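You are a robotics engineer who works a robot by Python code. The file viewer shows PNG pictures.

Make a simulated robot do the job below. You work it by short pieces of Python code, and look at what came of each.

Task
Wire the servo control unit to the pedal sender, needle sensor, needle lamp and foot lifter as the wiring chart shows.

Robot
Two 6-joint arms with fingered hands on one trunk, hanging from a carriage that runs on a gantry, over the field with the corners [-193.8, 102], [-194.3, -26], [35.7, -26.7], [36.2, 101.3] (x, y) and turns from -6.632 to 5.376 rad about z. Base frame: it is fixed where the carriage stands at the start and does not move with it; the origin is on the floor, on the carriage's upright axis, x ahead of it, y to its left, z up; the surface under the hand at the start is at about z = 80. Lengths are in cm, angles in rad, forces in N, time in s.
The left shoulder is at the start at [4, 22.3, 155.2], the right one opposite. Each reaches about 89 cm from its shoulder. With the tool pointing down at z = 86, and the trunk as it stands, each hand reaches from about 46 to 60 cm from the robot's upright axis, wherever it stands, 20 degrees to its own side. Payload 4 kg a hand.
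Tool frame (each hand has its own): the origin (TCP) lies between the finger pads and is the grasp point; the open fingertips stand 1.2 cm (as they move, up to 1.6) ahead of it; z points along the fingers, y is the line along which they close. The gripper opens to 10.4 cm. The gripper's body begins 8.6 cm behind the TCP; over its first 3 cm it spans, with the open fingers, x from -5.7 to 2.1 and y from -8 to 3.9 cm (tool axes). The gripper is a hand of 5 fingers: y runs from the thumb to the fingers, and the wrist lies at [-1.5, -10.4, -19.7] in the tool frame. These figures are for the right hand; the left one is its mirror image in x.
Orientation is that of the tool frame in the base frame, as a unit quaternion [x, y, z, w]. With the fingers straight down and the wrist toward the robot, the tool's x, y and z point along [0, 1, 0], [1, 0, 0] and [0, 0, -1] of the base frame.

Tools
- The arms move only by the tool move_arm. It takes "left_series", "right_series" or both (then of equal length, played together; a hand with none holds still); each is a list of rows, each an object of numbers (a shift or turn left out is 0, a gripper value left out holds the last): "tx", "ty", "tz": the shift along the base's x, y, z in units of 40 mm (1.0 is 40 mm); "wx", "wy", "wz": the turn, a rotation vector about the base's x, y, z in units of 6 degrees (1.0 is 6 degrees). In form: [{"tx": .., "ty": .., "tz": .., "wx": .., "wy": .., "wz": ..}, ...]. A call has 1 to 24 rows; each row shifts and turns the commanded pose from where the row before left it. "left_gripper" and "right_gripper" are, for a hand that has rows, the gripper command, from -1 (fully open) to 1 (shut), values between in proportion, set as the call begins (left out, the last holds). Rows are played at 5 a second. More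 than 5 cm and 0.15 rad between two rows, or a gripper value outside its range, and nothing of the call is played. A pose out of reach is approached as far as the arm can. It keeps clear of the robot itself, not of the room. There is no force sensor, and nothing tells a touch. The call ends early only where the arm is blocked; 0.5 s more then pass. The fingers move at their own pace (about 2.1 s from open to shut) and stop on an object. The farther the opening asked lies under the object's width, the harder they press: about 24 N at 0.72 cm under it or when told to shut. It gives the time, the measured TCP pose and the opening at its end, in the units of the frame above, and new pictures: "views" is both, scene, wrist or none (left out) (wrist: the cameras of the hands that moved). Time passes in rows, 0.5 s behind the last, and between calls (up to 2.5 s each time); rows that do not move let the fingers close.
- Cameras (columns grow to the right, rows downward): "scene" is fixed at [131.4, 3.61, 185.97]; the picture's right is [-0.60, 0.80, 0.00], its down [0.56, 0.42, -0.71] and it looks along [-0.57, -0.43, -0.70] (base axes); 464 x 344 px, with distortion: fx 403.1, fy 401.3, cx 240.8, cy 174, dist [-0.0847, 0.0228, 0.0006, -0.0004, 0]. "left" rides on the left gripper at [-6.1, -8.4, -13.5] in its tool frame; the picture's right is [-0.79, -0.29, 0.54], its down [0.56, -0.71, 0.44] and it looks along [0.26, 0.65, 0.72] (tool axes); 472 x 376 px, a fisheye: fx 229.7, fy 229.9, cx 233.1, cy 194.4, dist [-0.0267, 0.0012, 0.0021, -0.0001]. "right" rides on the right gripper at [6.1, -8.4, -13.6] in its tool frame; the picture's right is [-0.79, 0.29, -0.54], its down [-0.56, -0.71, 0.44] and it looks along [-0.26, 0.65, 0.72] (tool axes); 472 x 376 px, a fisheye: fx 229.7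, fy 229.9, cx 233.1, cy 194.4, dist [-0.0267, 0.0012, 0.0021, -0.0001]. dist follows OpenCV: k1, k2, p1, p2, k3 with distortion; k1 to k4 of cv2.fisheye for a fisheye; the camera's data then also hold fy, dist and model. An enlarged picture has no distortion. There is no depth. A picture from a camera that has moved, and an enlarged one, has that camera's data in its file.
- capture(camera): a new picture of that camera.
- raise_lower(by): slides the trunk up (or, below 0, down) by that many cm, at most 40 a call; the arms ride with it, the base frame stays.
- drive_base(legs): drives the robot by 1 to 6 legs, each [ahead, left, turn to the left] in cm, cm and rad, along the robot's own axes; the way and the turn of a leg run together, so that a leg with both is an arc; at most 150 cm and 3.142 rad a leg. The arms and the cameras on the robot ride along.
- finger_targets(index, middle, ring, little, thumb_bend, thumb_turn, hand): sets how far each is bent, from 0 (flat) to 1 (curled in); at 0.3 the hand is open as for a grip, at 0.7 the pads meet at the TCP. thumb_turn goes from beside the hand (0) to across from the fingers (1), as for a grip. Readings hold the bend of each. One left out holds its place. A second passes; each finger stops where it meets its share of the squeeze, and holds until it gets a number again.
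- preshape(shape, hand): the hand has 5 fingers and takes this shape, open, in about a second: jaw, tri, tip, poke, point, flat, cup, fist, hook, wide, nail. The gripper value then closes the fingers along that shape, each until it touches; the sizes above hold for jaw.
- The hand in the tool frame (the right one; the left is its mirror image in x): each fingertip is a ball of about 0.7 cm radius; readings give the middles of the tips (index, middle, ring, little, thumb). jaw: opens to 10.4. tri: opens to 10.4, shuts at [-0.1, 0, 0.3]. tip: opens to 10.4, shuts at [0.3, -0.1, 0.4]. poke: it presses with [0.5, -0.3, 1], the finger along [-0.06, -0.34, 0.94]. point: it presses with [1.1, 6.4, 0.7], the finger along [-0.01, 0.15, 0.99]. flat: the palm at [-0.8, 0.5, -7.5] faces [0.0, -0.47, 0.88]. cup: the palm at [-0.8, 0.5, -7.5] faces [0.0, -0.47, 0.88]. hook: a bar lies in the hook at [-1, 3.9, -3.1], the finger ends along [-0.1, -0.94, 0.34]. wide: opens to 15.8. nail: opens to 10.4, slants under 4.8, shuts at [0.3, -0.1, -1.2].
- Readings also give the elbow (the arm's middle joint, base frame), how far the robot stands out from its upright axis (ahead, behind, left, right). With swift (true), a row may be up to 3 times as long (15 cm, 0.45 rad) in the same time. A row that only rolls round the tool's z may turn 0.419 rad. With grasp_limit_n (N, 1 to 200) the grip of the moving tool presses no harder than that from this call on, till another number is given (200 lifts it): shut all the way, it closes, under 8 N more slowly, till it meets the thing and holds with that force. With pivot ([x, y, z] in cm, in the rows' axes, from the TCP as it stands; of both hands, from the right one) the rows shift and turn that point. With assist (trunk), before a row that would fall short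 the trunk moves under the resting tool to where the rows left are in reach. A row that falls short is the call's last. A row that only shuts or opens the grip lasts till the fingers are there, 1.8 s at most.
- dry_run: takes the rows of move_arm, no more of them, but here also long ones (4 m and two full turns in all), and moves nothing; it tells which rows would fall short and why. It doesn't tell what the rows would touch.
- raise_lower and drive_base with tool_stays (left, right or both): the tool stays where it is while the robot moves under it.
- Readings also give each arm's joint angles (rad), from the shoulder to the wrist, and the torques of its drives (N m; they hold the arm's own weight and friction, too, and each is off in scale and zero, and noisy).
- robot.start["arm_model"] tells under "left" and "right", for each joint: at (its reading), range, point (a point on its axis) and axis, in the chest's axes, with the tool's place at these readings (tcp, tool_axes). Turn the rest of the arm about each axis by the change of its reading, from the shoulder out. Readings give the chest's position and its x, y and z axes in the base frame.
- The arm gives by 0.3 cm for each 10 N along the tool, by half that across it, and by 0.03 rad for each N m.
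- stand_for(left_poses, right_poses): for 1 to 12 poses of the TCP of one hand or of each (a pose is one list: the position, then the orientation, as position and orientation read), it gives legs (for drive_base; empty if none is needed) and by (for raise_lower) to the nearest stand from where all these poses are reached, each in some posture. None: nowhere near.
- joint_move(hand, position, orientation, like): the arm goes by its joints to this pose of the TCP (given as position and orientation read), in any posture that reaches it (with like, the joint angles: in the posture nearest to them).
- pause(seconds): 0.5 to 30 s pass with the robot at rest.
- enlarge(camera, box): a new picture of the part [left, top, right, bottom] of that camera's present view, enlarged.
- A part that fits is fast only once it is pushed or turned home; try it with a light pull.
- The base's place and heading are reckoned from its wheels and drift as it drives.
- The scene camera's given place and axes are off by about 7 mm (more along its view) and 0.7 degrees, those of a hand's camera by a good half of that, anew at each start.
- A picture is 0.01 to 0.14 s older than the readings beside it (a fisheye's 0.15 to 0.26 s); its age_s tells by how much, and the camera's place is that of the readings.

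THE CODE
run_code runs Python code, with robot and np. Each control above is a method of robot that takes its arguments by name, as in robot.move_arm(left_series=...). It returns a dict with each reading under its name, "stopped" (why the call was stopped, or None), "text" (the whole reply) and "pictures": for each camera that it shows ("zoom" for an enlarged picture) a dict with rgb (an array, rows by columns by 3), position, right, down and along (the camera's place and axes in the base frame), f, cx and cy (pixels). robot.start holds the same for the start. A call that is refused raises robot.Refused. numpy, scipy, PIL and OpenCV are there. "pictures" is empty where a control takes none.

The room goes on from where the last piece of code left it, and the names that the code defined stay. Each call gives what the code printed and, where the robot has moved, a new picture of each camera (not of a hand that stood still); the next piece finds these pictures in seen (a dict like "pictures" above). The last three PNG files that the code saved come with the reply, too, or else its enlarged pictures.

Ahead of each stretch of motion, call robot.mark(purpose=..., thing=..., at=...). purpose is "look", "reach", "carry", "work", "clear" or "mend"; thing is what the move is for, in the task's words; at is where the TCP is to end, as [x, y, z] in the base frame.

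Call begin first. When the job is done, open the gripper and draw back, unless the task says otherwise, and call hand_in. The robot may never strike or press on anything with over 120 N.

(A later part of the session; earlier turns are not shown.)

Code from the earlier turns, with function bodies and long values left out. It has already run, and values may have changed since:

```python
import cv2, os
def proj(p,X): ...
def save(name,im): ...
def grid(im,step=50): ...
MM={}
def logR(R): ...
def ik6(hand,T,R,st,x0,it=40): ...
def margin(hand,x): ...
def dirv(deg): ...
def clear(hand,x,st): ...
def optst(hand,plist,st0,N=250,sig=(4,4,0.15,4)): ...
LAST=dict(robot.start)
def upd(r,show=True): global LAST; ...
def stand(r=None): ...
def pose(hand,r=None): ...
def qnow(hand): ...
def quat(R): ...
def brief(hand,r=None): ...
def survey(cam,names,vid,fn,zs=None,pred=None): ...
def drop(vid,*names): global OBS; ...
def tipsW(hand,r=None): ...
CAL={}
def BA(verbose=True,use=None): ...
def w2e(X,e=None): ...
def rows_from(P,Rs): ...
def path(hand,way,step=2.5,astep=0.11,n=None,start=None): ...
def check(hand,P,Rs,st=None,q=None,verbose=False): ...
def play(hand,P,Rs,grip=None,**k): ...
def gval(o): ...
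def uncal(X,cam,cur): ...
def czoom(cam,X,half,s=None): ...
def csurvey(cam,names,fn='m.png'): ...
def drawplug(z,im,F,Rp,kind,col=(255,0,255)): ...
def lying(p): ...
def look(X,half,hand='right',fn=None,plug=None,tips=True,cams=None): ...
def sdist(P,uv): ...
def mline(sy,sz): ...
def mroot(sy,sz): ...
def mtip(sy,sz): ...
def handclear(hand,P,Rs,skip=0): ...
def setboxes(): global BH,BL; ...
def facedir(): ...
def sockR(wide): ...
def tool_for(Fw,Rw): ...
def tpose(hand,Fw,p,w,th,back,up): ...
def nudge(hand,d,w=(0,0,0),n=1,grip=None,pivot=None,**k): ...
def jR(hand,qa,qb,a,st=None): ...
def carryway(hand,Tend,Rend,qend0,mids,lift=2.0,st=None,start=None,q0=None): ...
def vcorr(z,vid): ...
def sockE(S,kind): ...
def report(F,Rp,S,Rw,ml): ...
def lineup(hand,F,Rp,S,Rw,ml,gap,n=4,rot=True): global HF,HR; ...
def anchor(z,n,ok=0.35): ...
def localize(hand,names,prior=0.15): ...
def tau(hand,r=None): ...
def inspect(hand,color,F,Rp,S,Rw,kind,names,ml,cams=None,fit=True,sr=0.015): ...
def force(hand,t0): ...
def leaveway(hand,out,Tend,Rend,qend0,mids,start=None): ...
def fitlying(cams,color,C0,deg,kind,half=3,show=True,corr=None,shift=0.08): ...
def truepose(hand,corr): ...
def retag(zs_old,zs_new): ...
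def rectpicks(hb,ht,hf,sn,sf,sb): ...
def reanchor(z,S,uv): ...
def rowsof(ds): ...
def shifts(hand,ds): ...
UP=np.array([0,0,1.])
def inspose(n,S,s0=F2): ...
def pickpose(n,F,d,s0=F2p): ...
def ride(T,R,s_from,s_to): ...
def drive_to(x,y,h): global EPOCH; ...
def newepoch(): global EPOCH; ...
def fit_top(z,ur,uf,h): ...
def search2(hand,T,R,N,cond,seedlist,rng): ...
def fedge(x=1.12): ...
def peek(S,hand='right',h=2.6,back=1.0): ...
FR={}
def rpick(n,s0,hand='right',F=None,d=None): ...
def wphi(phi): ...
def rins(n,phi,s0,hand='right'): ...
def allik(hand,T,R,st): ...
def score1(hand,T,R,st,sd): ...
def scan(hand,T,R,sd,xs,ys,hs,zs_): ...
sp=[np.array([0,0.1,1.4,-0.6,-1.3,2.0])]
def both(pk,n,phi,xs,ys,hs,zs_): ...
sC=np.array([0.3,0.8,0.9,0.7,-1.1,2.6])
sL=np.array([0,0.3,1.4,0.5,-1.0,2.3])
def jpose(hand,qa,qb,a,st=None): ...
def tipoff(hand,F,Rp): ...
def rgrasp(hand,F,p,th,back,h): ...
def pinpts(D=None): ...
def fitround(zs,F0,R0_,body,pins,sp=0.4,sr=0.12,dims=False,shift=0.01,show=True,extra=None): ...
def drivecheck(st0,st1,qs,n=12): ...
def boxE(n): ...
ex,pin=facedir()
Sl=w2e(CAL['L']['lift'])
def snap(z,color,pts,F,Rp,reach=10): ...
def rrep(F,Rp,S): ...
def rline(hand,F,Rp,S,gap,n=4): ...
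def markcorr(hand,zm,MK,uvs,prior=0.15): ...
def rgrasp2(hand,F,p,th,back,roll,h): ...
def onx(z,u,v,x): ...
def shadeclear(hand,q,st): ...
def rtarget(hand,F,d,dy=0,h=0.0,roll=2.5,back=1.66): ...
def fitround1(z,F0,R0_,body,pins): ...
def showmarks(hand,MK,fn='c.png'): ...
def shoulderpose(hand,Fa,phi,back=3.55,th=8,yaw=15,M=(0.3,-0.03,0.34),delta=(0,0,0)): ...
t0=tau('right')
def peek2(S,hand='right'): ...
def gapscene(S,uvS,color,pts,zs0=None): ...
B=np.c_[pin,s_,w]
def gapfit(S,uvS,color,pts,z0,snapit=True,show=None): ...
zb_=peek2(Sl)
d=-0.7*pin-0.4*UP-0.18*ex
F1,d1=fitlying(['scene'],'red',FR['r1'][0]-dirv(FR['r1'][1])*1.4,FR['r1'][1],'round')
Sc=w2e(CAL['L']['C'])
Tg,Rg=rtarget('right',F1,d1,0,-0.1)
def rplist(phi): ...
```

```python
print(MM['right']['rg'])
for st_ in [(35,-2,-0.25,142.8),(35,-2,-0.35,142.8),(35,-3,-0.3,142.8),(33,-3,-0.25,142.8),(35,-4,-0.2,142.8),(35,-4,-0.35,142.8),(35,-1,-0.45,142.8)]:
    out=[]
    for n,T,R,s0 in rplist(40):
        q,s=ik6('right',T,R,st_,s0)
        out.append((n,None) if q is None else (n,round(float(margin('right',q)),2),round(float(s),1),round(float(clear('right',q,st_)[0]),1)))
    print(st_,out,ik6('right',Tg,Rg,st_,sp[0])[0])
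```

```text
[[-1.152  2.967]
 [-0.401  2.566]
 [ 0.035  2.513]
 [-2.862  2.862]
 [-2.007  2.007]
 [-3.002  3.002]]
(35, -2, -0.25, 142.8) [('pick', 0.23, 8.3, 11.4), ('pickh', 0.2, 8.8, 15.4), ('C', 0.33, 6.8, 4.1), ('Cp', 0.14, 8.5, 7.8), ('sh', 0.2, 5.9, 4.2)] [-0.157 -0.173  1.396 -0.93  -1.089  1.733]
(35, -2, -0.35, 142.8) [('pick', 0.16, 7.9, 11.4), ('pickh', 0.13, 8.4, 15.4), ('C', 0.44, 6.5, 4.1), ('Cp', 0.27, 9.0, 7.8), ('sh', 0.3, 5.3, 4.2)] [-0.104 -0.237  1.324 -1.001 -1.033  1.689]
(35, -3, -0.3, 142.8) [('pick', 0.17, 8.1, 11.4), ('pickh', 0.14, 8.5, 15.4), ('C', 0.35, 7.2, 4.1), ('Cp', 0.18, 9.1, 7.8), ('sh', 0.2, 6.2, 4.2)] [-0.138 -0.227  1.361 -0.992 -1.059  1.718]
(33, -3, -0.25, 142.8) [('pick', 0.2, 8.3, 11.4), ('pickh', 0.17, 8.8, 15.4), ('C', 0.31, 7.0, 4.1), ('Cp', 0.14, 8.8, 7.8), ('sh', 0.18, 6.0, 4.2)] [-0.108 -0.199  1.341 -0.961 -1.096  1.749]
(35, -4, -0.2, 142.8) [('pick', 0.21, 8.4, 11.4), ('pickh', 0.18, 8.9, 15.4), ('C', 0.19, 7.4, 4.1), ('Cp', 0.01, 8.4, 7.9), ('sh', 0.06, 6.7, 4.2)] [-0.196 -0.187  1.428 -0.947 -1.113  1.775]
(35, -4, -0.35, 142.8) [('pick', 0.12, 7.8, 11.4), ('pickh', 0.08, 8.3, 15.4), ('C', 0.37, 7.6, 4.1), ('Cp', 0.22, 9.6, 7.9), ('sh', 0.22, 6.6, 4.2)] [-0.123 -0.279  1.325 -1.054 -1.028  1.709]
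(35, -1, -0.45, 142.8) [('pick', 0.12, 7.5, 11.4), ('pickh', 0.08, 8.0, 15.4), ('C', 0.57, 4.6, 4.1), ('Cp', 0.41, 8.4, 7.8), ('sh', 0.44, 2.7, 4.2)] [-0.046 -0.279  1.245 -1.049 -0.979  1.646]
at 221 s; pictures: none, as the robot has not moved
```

```python
ST=(34.5,-2.2,-0.3,stand()[3]);s0=stand()
Th,Rh=ride(Tg+5.5*UP,Rg,ST,s0);print(Th)
qh,_=ik6('right',Th,Rh,s0,sp[0]);print(qh)
w=wphi(46)
way=leaveway('right',-3.2*w-1.6*pin,Th,Rh,qh,[(0.3,(16.5,-66.5,90.0))])
P,Rs=path('right',way);check('right',P,Rs)
print([ (p.round(1).tolist(),h) for p,h in zip(P,handclear('right',P,Rs))])
drivecheck(s0,ST,{'right':qh,'left':qnow('left')},n=6)
pts_=[ride(pose('left')[0],np.eye(3),s0,np.array(s0)+a*(np.array(ST)-s0))[0] for a in np.linspace(0,1,6)]
ims=[]
for p in (robot.start['pictures']['left'],robot.start['pictures']['right'],robot.capture(camera='left')['pictures']['left']):
    im=p['rgb'].copy()
    for X in pts_:
        for Y,c in ((X,(255,0,0)),(X*[1,1,0],(0,255,0))):
            if (Y-p['position'])@p['along']>0:
                u=proj(p,Y)[0];cv2.circle(im,(int(u[0]),int(u[1])),3,c,-1)
    ims.append(im)
save('a.png',np.hstack(ims))
```

```text
[ 27.814 -56.765  86.725]
[-0.146 -0.256  1.557 -0.945 -1.166  1.547]
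rows 20 margin 0.15 sv 8.5 clear 1.6 coil max dq 0.13 end q [-0.146 -0.256  1.557 -0.945 -1.166  1.547]
[([17.0, -73.5, 86.2], (0.5, 'coil', 10)), ([15.9, -72.9, 87.1], (1.0, 'coil', 10)), ([14.9, -72.3, 88.1], (1.9, 'coil', 10)), ([14.7, -71.4, 88.6], (2.8, 'coil', 10)), ([14.9, -70.5, 89.1], (4.0, 'coil', 10)), ([15.2, -69.4, 89.5], (5.0, 'lift', 7)), ([15.7, -68.2, 89.8], (5.9, 'lift', 7)), ([16.2, -67.0, 90.0], (6.8, 'lift', 7)), ([16.8, -66.0, 90.0], (7.6, 'lift', 7)), ([17.4, -64.9, 90.0], (8.4, 'lift', 7)), ([18.2, -63.9, 89.9], (9.2, 'lift', 7)), ([19.0, -62.9, 89.8], (9.8, 'table', 4)), ([19.9, -62.0, 89.6], (9.9, 'table', 4)), ([20.9, -61.1, 89.4], (10.0, 'table', 4)), ([21.9, -60.2, 89.1], (9.9, 'table', 4)), ([23.0, -59.4, 88.8], (9.8, 'table', 4)), ([24.1, -58.7, 88.4], (9.6, 'table', 4)), ([25.1, -58.1, 88.0], (9.4, 'table', 4)), ([26.1, -57.6, 87.6], (9.1, 'table', 4)), ([27.0, -57.1, 87.1], (8.8, 'table', 4)), ([27.8, -56.8, 86.7], (8.5, 'table', 4))]
right
   ([28.0, -57.0, 87.0], 16.5, 'table', 8.5, 'table')
   ([36.0, -54.0, 87.0], 16.5, 'table', 8.5, 'table')
   ([43.0, -51.0, 87.0], 16.5, 'table', 8.5, 'table')
   ([51.0, -48.0, 87.0], 16.5, 'table', 8.5, 'table')
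   ([58.0, -44.0, 87.0], 16.6, 'table', 8.5, 'table')
   ([65.0, -40.0, 87.0], 16.9, 'table', 8.5, 'table')
left
   ([92.0, -23.0, 96.0], 29.1, 'table', 17.9, 'table')
   ([95.0, -14.0, 96.0], 33.2, 'table', 21.6, 'table')
   ([99.0, -5.0, 96.0], 38.4, 'table', 27.8, 'table')
   ([101.0, 4.0, 96.0], 44.0, 'table', 35.1, 'table')
   ([103.0, 12.0, 96.0], 49.5, 'table', 43.0, 'table')
   ([104.0, 21.0, 96.0], 55.3, 'table', 51.0, 'table')
at 221 s; pictures: a.png
```

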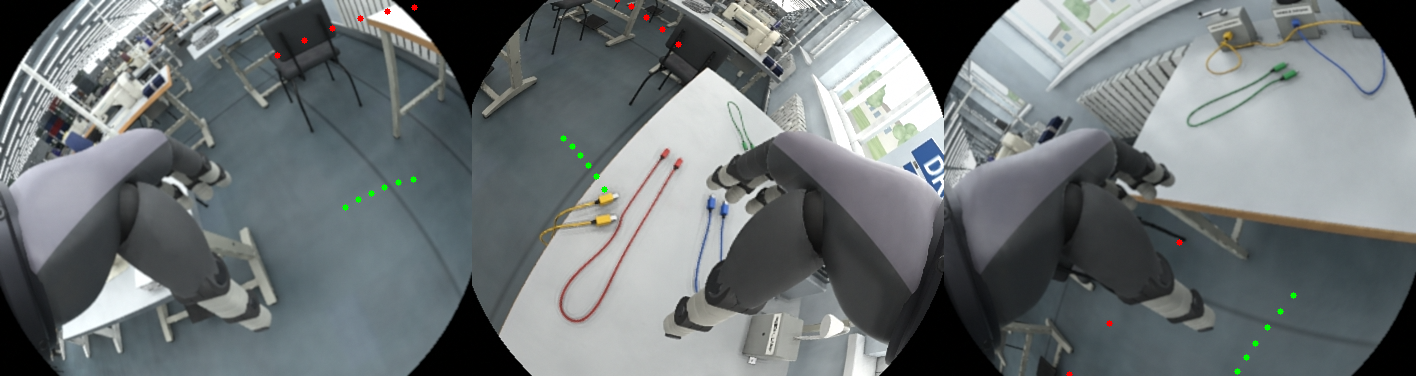

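```python
robot.mark(purpose='clear',thing='red plug in the foot lifter',at=Th.round(1).tolist())
P,Rs=path('right',way,step=3.0,astep=0.135)
P=np.r_[P[:1],P];Rs=np.r_[Rs[:1],Rs]
play('right',P,Rs,grip=gval(2.3))
brief('right')
z=czoom('scene',Sl-2.8*pin,2.6,2);zb_=[z];im=z['rgb'].copy();drawplug(z,im,Sl,sockR(UP),'round');save('a.png',grid(im))
z=czoom('right',Sl-1.5*pin,3.5,2)
if z is not None:save('b.png',grid(z['rgb']))
```

```text
t 225.3 pos [25.86, -57.63, 87.51] open 2.17 q [-0.15  -0.201  1.634 -0.812 -1.251  1.576] chest [19.99, -9.07, 142.83] stopped None
 tips [[0.63, 1.77, 0.47], [-0.92, 1.98, 0.43], [-2.57, -0.71, -5.46], [-4.17, -1.01, -6.26], [-0.01, -1.99, 0.32]] bend [0.61, 0.61, 0.95, 0.96, 0.62, 1.0] tau [6.86, -2.02, 1.09, 6.12, -1.4, 0.34, -0.02]
at 225 s; pictures: scene, right, a.png, b.png
```

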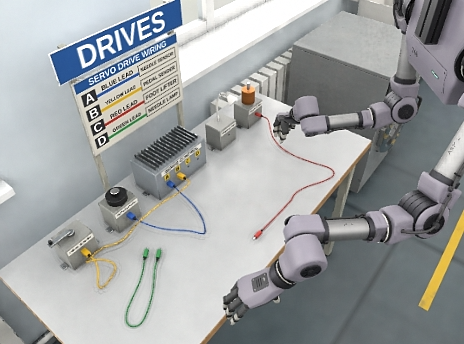

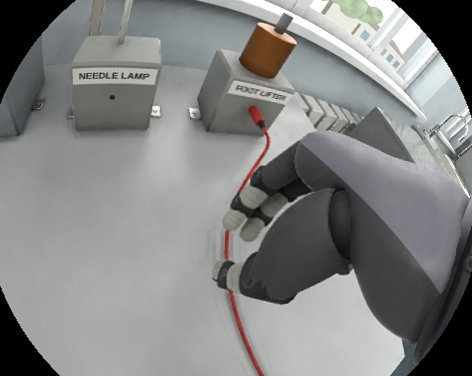

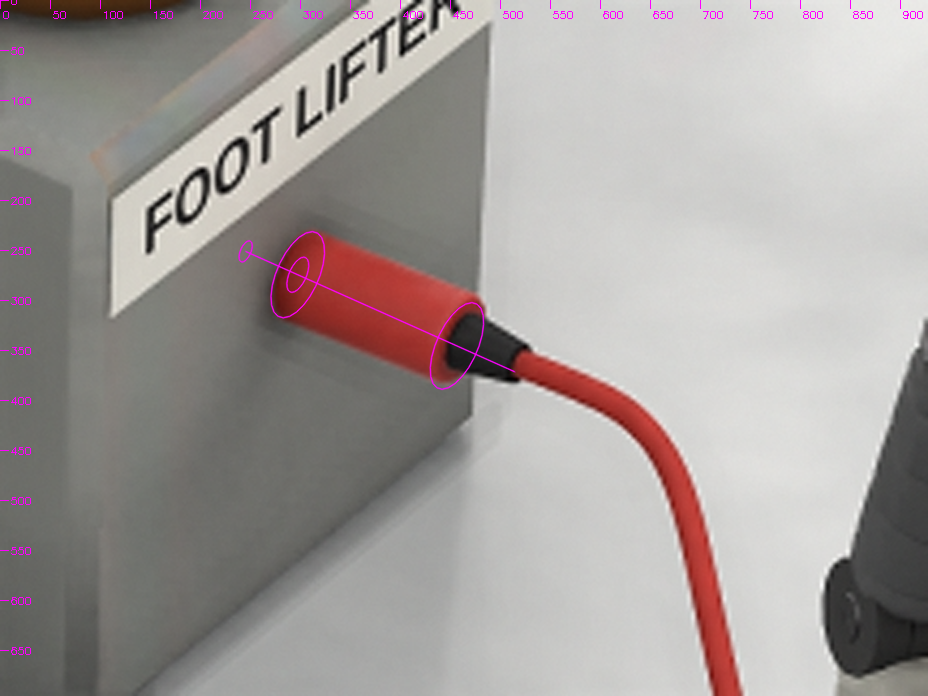

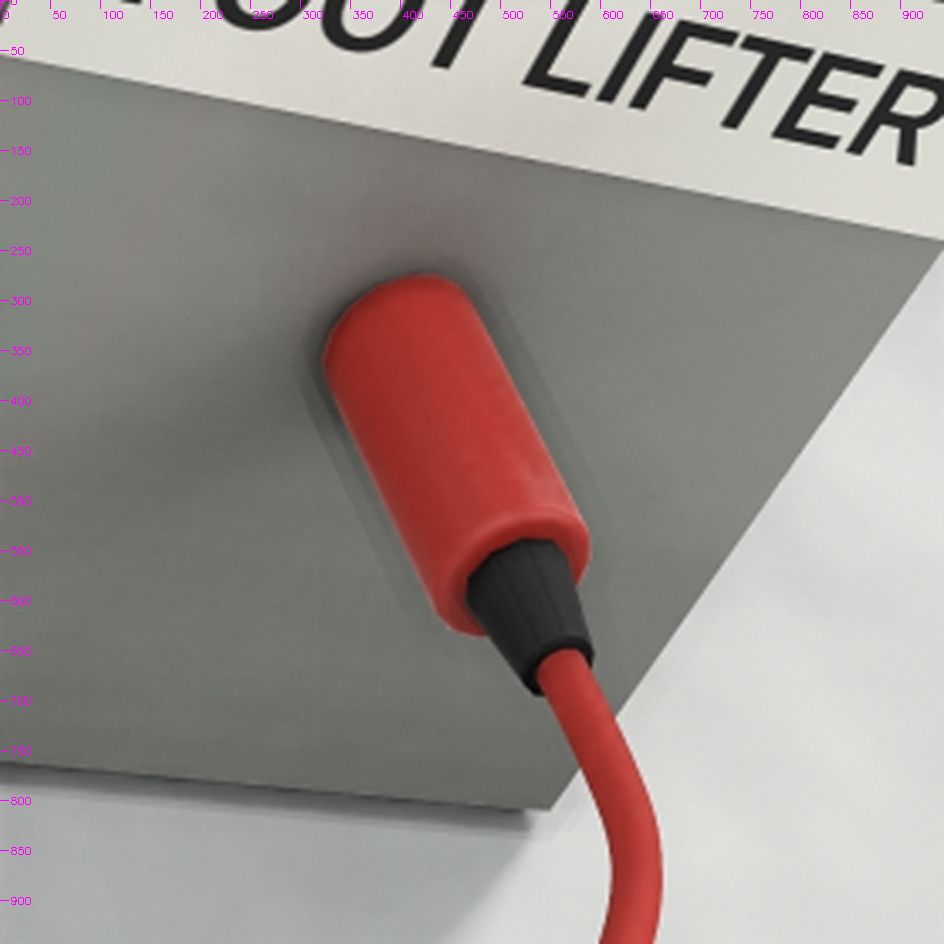

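```python
print(LAST['text'])
```

```text
t: 225.3
left_position: [91.45, -22.68, 95.6]
left_orientation: [0.928, 0.372, 0.0, 0.0]
left_opening: 10.37
left_shape: jaw
left_bend: [0.3, 0.3, 0.3, 0.3, 0.3, 0.98]
left_fingertips: [[-1.11, 5.84, 0.28], [0.95, 5.9, 0.37], [3.19, 5.92, 0.04], [5.53, 5.48, -1.81], [-0.05, -5.85, 0.23]]
left_joint angles: [0.368, 0.354, 0.0, 1.34, 0.387, -1.08, -0.089]
left_joint torques: [15.53, 8.04, -0.28, 6.9, -0.4, 0.81, 0.1]
left_elbow: [57.43, 1.56, 113.83]
right_position: [25.86, -57.63, 87.51]
right_orientation: [0.945, -0.315, 0.087, 0.016]
right_opening: 2.17
right_shape: tri
right_bend: [0.61, 0.61, 0.95, 0.96, 0.62, 1.0]
right_fingertips: [[0.63, 1.77, 0.47], [-0.92, 1.98, 0.43], [-2.57, -0.71, -5.46], [-4.17, -1.01, -6.26], [-0.01, -1.99, 0.32]]
right_joint angles: [-0.15, -0.201, 0.0, 1.634, -0.812, -1.251, 1.576]
right_joint torques: [6.86, -2.02, 1.09, 6.12, -1.4, 0.34, -0.02]
right_elbow: [10.35, -20.94, 108.91]
right hand out of reach, approached as far as the arm can: row 16 (row 16: the arm would meet the robot's body; short by 0.8 cm and 0.052 rad)
right joints allow a turn about the tool's z of: [0.0, -3.84]
trunk travel left (down, up): [-60.1, 19.9]
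robot x, y, heading: [20.01, -8.94, -0.808]
stands out: [66.8, 9.4, 48.7, 35.3]
chest position: [19.99, -9.07, 142.83]
chest axes: [[0.6899, -0.724, 0.0], [0.724, 0.6899, -0.0001], [0.0, 0.0001, 1.0]]
at 225 s; pictures: none, as the robot has not moved
```

```python
for st_ in [(35,-1,-0.2,142.8),(35,-1,-0.25,142.8),(35,-1.5,-0.2,142.8),(35,0,-0.25,142.8),(35,-2,-0.15,142.8),(35,-0.5,-0.22,142.8)]:
    out=[]
    for n,T,R,s0_ in rplist(42):
        q,s=ik6('right',T,R,st_,s0_)
        out.append((n,None) if q is None else (n,round(float(q[1]),2),round(float(q[5]),2),round(float(s),1)))
    print(st_,out)
def dry(hand,poses,st=None):
    s0=stand();T0,R0_=pose(hand);P=[T0];Rs=[R0_]
    for T,R in poses:
        if st is not None:T,R=ride(T,R,st,s0)
        P.append(T);Rs.append(R)
    r=robot.dry_run(**{hand+'_series':rows_from(np.array(P),np.array(Rs))});print(r['text'][:900])
ST=(35,-0.7,-0.22,142.8)
dry('right',[(Tg+4*UP,Rg),(Tg,Rg),(Tg+4*UP,Rg)],ST)
```

```text
(35, -1, -0.2, 142.8) [('pick', -0.12, 1.75, 8.5), ('pickh', -0.14, 1.64, 9.0), ('C', 0.8, 2.69, 6.4), ('Cp', 0.81, 2.91, 8.0), ('sh', 0.8, 2.81, 5.5)]
(35, -1, -0.25, 142.8) [('pick', -0.15, 1.73, 8.3), ('pickh', -0.18, 1.61, 8.9), ('C', 0.73, 2.64, 6.4), ('Cp', 0.74, 2.84, 8.3), ('sh', 0.73, 2.76, 5.4)]
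(35, -1.5, -0.2, 142.8) [('pick', -0.13, 1.76, 8.5), ('pickh', -0.15, 1.65, 9.0), ('C', 0.8, 2.72, 6.6), ('Cp', 0.81, 2.92, 8.1), ('sh', 0.8, 2.83, 5.8)]
(35, 0, -0.25, 142.8) [('pick', -0.13, 1.72, 8.4), ('pickh', -0.15, 1.61, 8.9), ('C', 0.73, 2.59, 5.8), ('Cp', 0.74, 2.81, 8.0), ('sh', 0.73, 2.71, 4.8)]
(35, -2, -0.15, 142.8) [('pick', -0.11, 1.79, 8.7), ('pickh', -0.13, 1.68, 9.2), ('C', 0.87, 2.8, 6.6), ('Cp', None), ('sh', 0.87, 2.9, 5.9)]
(35, -0.5, -0.22, 142.8) [('pick', -0.12, 1.74, 8.5), ('pickh', -0.14, 1.63, 9.0), ('C', 0.77, 2.65, 6.1), ('Cp', 0.78, 2.86, 8.0), ('sh', 0.77, 2.76, 5.2)]
every row is in reach
right fingertips at the last pose, as now bent (base frame): [[22.3, -60.1, 85.1], [20.8, -59.2, 84.8], [20.5, -55.5, 90.3], [19.3, -54.3, 90.8], [23.9, -56.6, 84.9]]
at 225 s; pictures: scene
```

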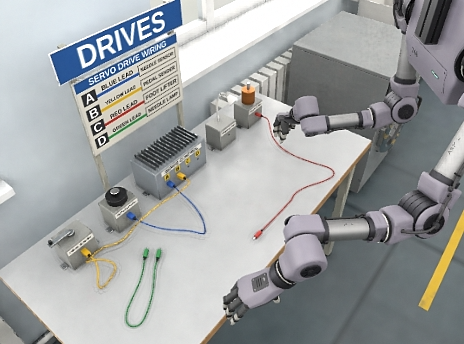

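```python
Tr=ride(pose('right')[0],np.eye(3),stand(),ST)[0];print(Tr)
robot.mark(purpose='reach',thing='second red plug',at=Tr.round(1).tolist())
drive_to(*ST[:3]);brief('right')
vid=csurvey('right',['C','D','lamp','lA','lB','lC','lD','r1'])
```

```text
[ 66.876 -37.8    87.48 ]
leg [ 9.1  14.88  0.59]
(34.91, -0.82, -0.2226388576595833, 142.86) [34.73, -0.84, -0.23]
t 227.4 pos [66.79, -37.85, 87.42] open 2.17 q [-0.15  -0.201  1.632 -0.812 -1.25   1.58 ] chest [34.91, -0.82, 142.86] stopped None
 tips [[0.63, 1.77, 0.47], [-0.92, 1.98, 0.43], [-2.57, -0.71, -5.46], [-4.17, -1.01, -6.26], [-0.01, -1.99, 0.32]] bend [0.61, 0.61, 0.95, 0.96, 0.62, 1.0] tau [7.2, -2.1, 0.92, 6.16, -1.38, 0.41, -0.11]
at 227 s; pictures: scene, right, left, m.png
```

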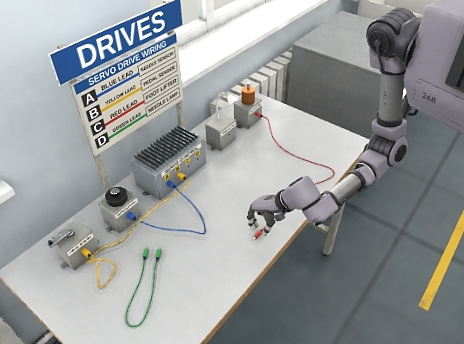

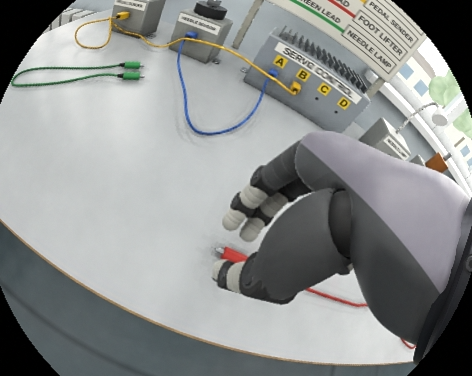

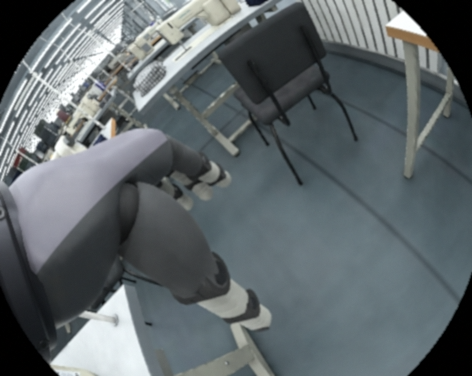

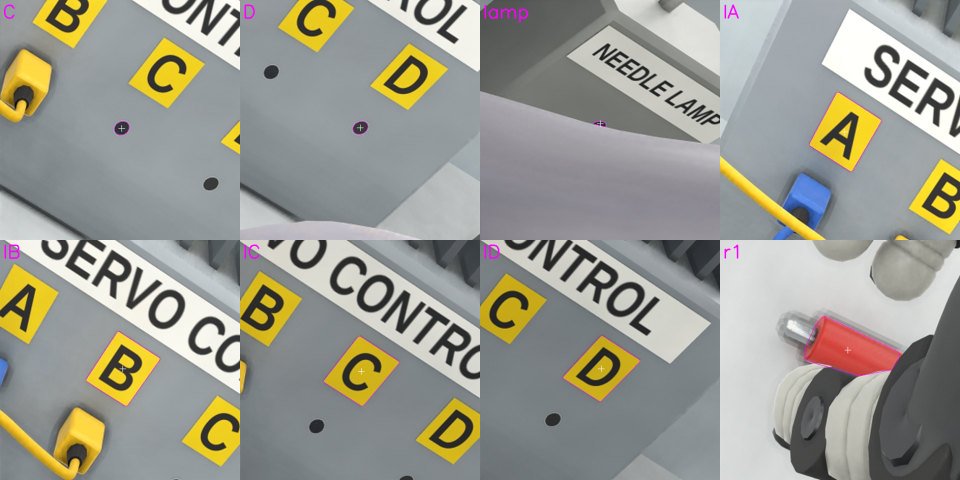

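```python
drop(vid,'lamp','r1')
cur=robot.capture(camera='right')['pictures']['right']
survey('right',['g1','g2'],vid,'m.png',pred=lambda X:uncal(w2e(X),'right',cur))
BA(1);setboxes();ex,pin=facedir();print(ex,pin)
print(w2e(CAL['L']['r1']),w2e(CAL['L']['C']))
C0=w2e(CAL['L']['r1'])
F1,d1=fitlying(['scene','right'],'red',C0,-1.3,'round',corr=lambda z:vcorr(z,vid))
```

```text
cost 46.6 worst [(3, 'tip4', 0.22), (1, 'tip4', 0.173), (0, 'tip0', 0.144), (0, 'g2', 0.128), (0, 'g1', 0.119), (0, 'tip4', 0.103), (1, 'tip0', 0.093), (4, 'g1', 0.07)]
scene [-0.071 -0.321 -0.631] [-0.055  0.613  0.231] sd [0.312 0.389 0.284] [0.11  0.076 0.18 ]
right [-0.093  0.811  0.747] [ 0.345  0.074 -0.171] sd [0.048 0.059 0.064] [0.074 0.057 0.118]
left [0.167 0.096 0.092] [ 0.05   0.119 -0.103] sd [0.279 0.298 0.285] [0.282 0.316 0.295]
drift [0.063 0.095 0.005] sd [0.322 0.211 0.005]
table 80.14 +- 0.07 socket z 85.43
[ 1.    -0.007  0.   ] [-0.007 -1.     0.   ]
[ 64.406 -40.071  80.828] [ 57.585 -75.95   85.433]
fit F [ 65.783 -40.149  80.788] axis [ 1.    -0.029 -0.   ] wide [ 0. -0.  1.] drot [ 0.   0.  -0.4] sd [0.06 0.06 0.03] [0.6 0.4 0.4] shift [-0.01  0.03  0.03  0.  ] inl [0.77, 0.5] 
front [ 65.783 -40.149  80.788] yaw -1.7
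at 227 s; pictures: m.png, f0.png, f1.png
```

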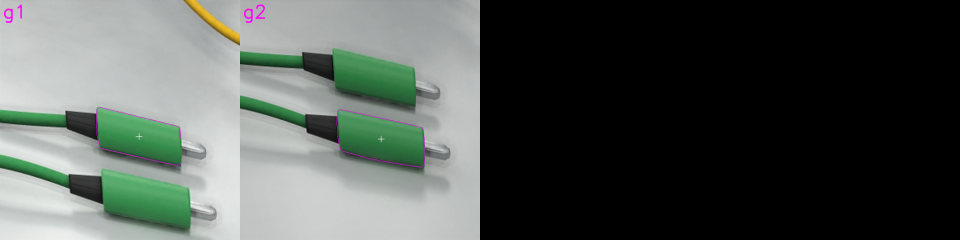

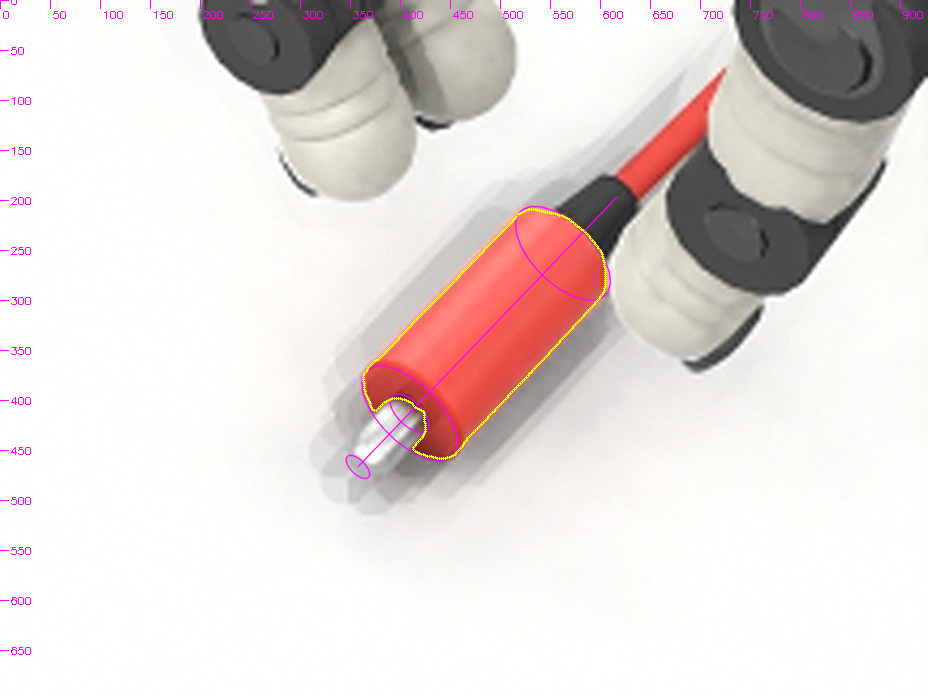

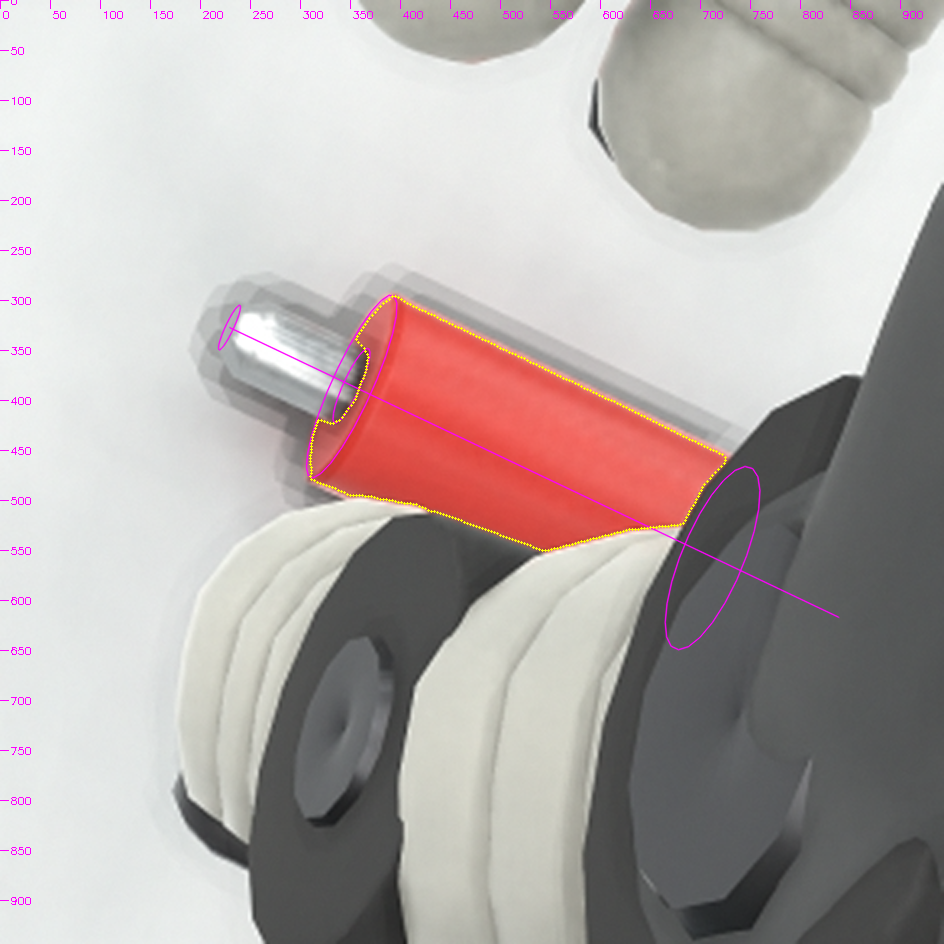

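```python
FR['r1']=(F1,d1);Tg,Rg=rtarget('right',F1,d1,0,0.0)
robot.mark(purpose='reach',thing='second red plug',at=Tg.round(1).tolist())
P,Rs=path('right',[(Tg+2.4*UP,Rg),(Tg+0.45*UP,Rg)],step=1.6,astep=0.06);check('right',P,Rs)
P=np.r_[P,P[-1:]];Rs=np.r_[Rs,Rs[-1:]]
play('right',P,Rs);brief('right');t0=tau('right')
T,R=pose('right');print(T-Tg,np.degrees(logR(R@Rg.T)))
zz=look(F1-dirv(d1)*1.4,2.6,plug=(F1,lying(dirv(d1)),'round'))
```

```text
rows 6 margin 0.20 sv 8.5 clear 12.0 table max dq 0.05 end q [-0.177 -0.128  1.442 -0.874 -1.115  1.726]
t 229.0 pos [64.3, -40.22, 81.86] open 2.17 q [-0.176 -0.124  1.447 -0.864 -1.117  1.717] chest [34.96, -0.77, 142.87] stopped None
 tips [[0.63, 1.77, 0.47], [-0.92, 1.98, 0.43], [-2.57, -0.71, -5.46], [-4.17, -1.01, -6.26], [-0.01, -1.99, 0.32]] bend [0.61, 0.61, 0.95, 0.96, 0.62, 1.0] tau [6.67, -1.58, 0.83, 6.07, -1.44, 0.01, -0.04]
[ 0.14  -0.135  0.537] [0.187 0.048 0.258]
at 229 s; pictures: scene, right, v_scene.png, v_right.png
```

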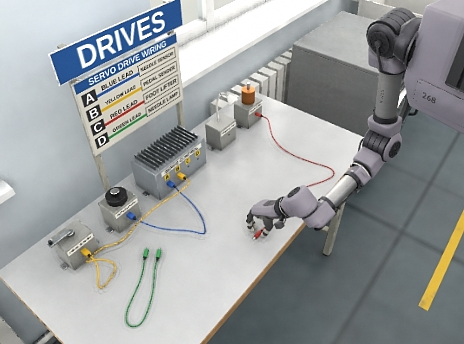

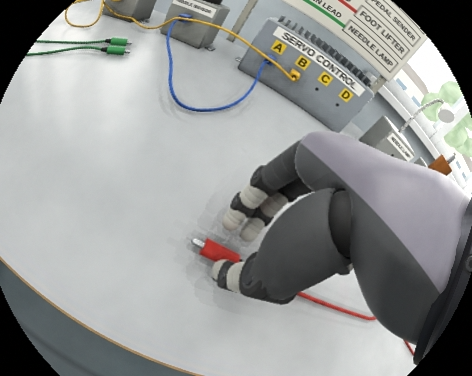

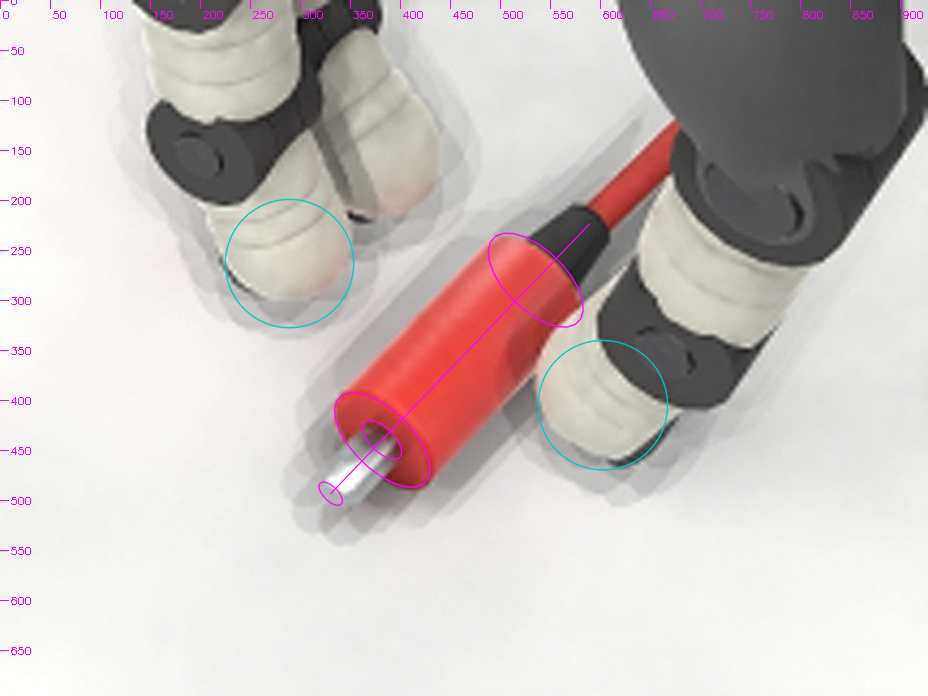

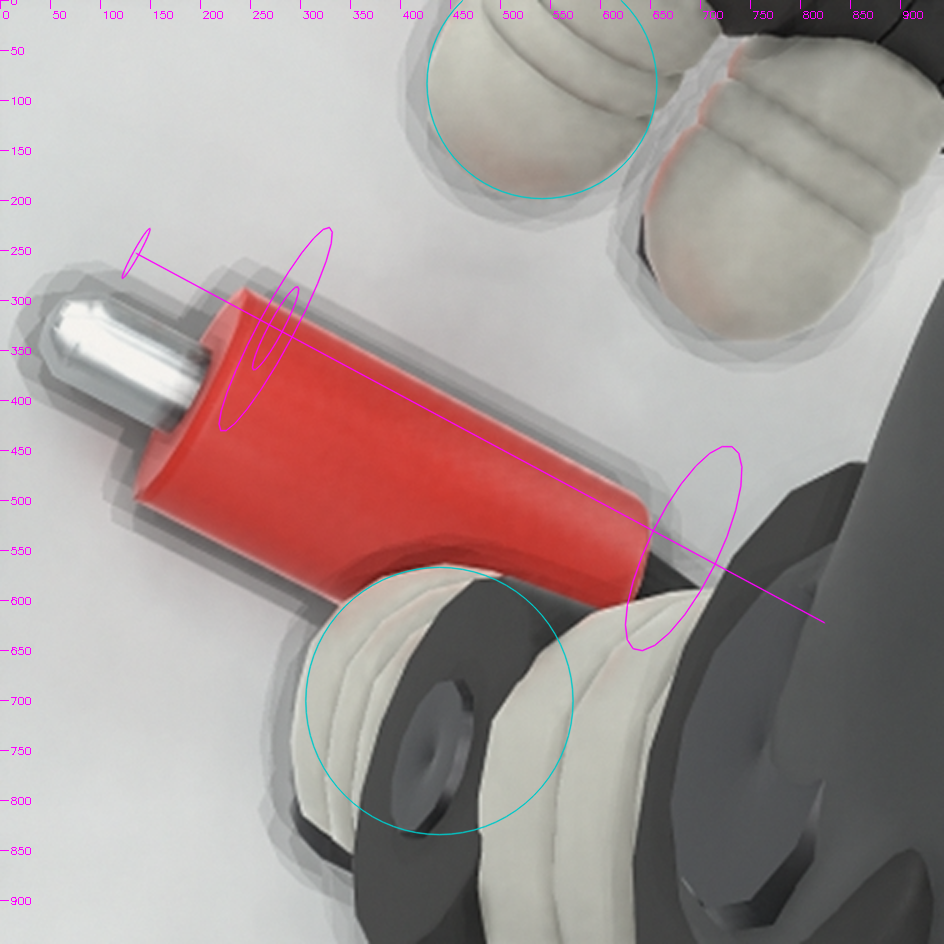

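```python
r=robot.capture(camera='right');print(r['text'][:300],r['pictures']['right'].get('age_s'))
zz=look(F1-dirv(d1)*1.4,2.6,plug=(F1,lying(dirv(d1)),'round'))
```

```text
taken 0.244
at 229 s; pictures: v_scene.png, v_right.png
```

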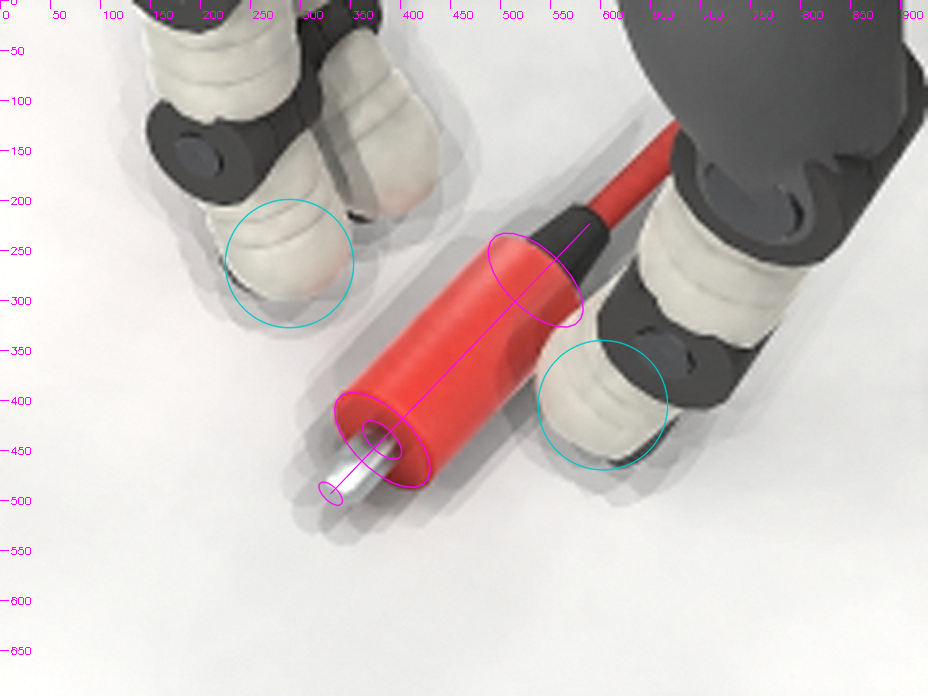

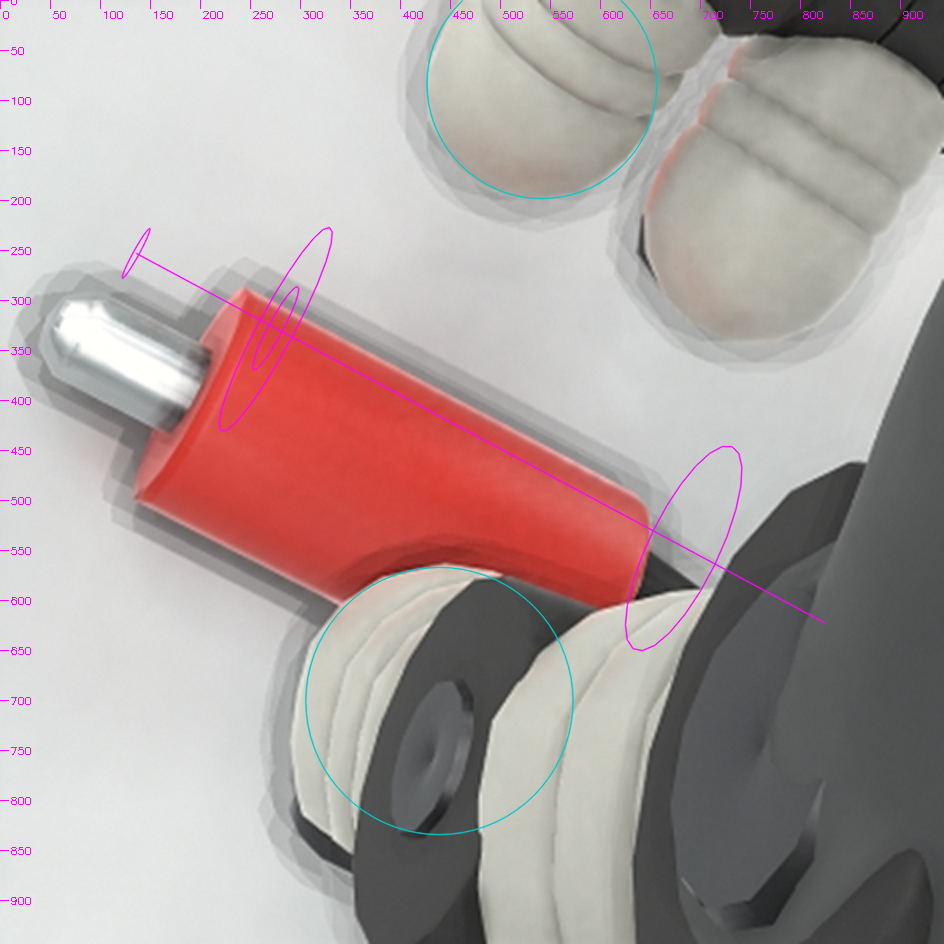

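```python
upd(robot.pause(seconds=0.5));brief('right');t0=tau('right')
T,R=pose('right');print(T-Tg,np.degrees(logR(R@Rg.T)))
zz=look(F1-dirv(d1)*1.4,2.6,plug=(F1,lying(dirv(d1)),'round'))
Fh,dh=fitlying(['right'],'red',F1-dirv(d1)*1.4,d1,'round',show=False,shift=0.005)
print('in hand',R.T@(Fh-T),R.T@dirv(dh))
```

```text
t 229.5 pos [64.31, -40.23, 81.9] open 2.17 q [-0.176 -0.126  1.449 -0.862 -1.117  1.716] chest [34.96, -0.78, 142.87] stopped None
 tips [[0.63, 1.77, 0.47], [-0.92, 1.98, 0.43], [-2.57, -0.71, -5.46], [-4.17, -1.01, -6.26], [-0.01, -1.99, 0.32]] bend [0.61, 0.61, 0.95, 0.96, 0.62, 1.0] tau [6.33, -1.67, 0.94, 5.84, -1.41, 0.0, -0.06]
[ 0.15  -0.145  0.577] [0.187 0.048 0.258]
fit F [ 66.003 -39.891  80.786] axis [ 1.   -0.03  0.  ] wide [-0.  0.  1.] drot [-0. -0. -0.] sd [0.03 0.02 0.03] [0.6 0.4 0.7] shift [-0.  0.] inl [0.51] 
front [ 66.003 -39.891  80.786] yaw -1.7
in hand [ 1.516 -0.425  1.32 ] [0.99  0.005 0.138]
at 230 s; pictures: scene, v_scene.png, v_right.png
```

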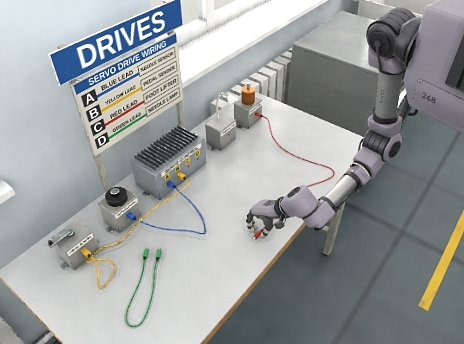

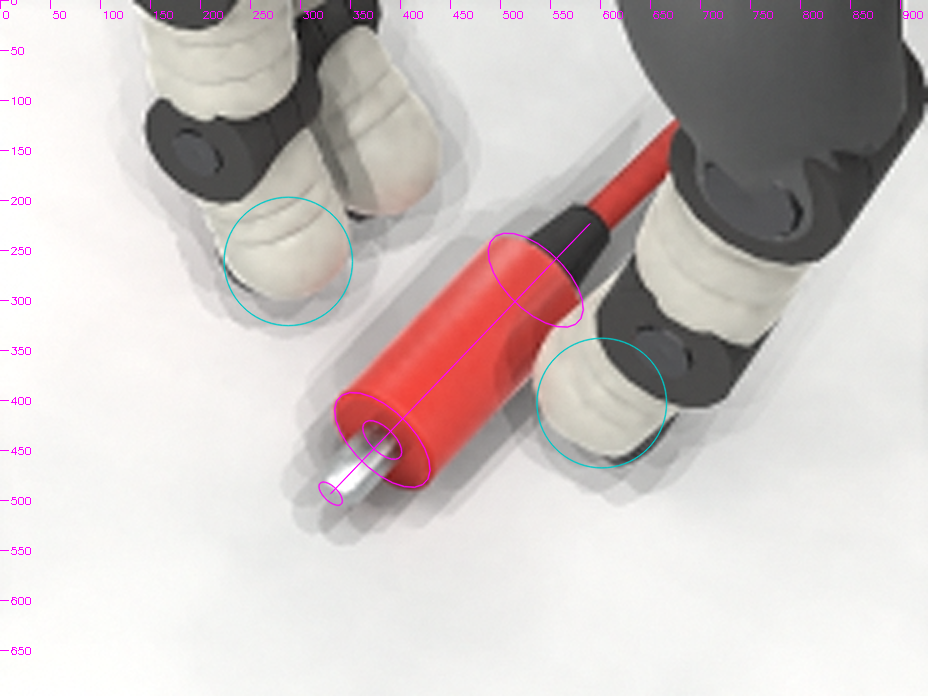

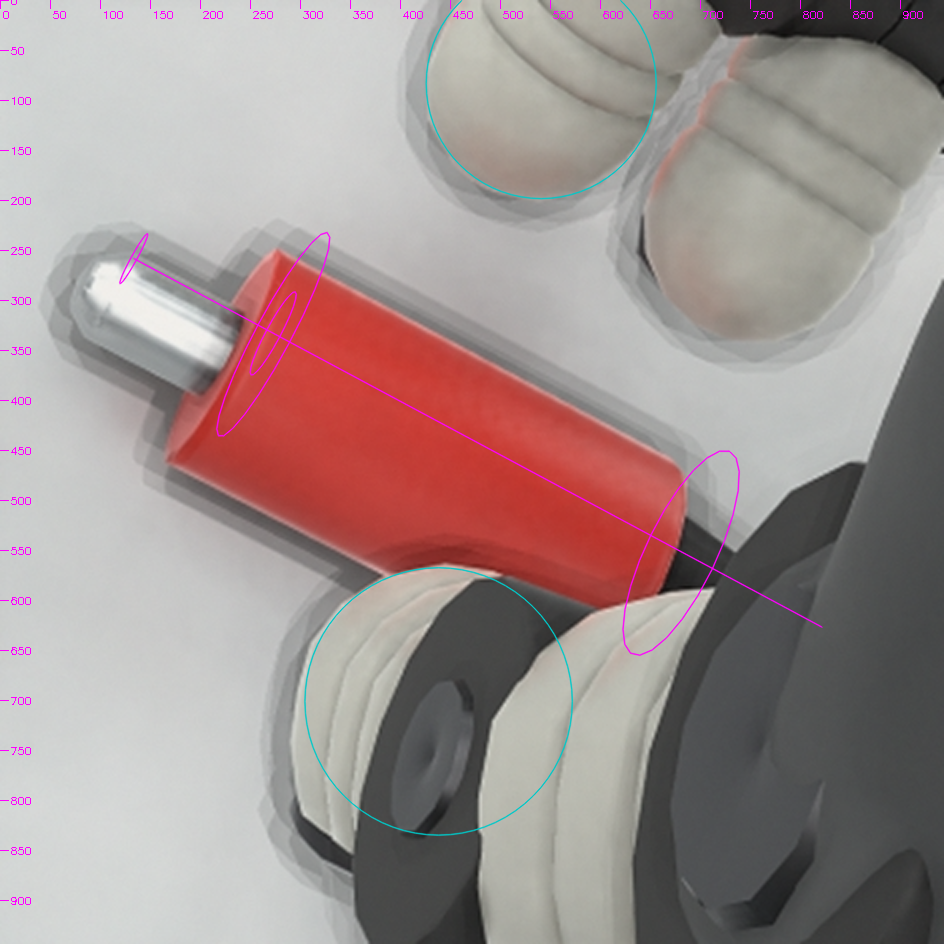

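```python
shifts('right',[(0,0.12,-0.45),(0,0.1,-0.4),(0,0,0),(0,0,0),(0,0,0)]);brief('right');force('right',t0)
T,R=pose('right');print(T-Tg)
zz=look(F1-dirv(d1)*1.4,2.6,plug=(F1,lying(dirv(d1)),'round'))
Fh,dh=fitlying(['right'],'red',F1-dirv(d1)*1.4,d1,'round',show=False,shift=0.005)
print('in hand',R.T@(Fh-T),R.T@dirv(dh))
```

```text
t 230.6 pos [64.31, -39.95, 81.22] open 2.23 q [-0.173 -0.126  1.424 -0.871 -1.105  1.733] chest [34.96, -0.8, 142.87] stopped None
 tips [[0.63, 1.77, 0.47], [-1.02, 1.72, 0.41], [-2.57, -0.71, -5.46], [-4.17, -1.01, -6.26], [-0.11, -1.89, 0.23]] bend [0.61, 0.61, 0.95, 0.96, 0.61, 1.0] tau [4.64, -1.72, 0.89, 3.53, -0.35, 0.23, -0.08]
force by the hand (ex,in,up) N [ 1.5  1.5 -8.1]
[ 0.15   0.135 -0.103]
fit F [ 66.092 -39.91   80.78 ] axis [ 1.    -0.017  0.001] wide [-0.001  0.     1.   ] drot [ 0.  -0.1  0.7] sd [0.02 0.02 0.03] [0.6 0.4 0.6] shift [-0.  0.] inl [0.65] 
front [ 66.092 -39.91   80.78 ] yaw -1.0
in hand [ 1.703 -0.102  0.678] [ 0.99  -0.008  0.138]
at 231 s; pictures: scene, right, v_scene.png, v_right.png
```

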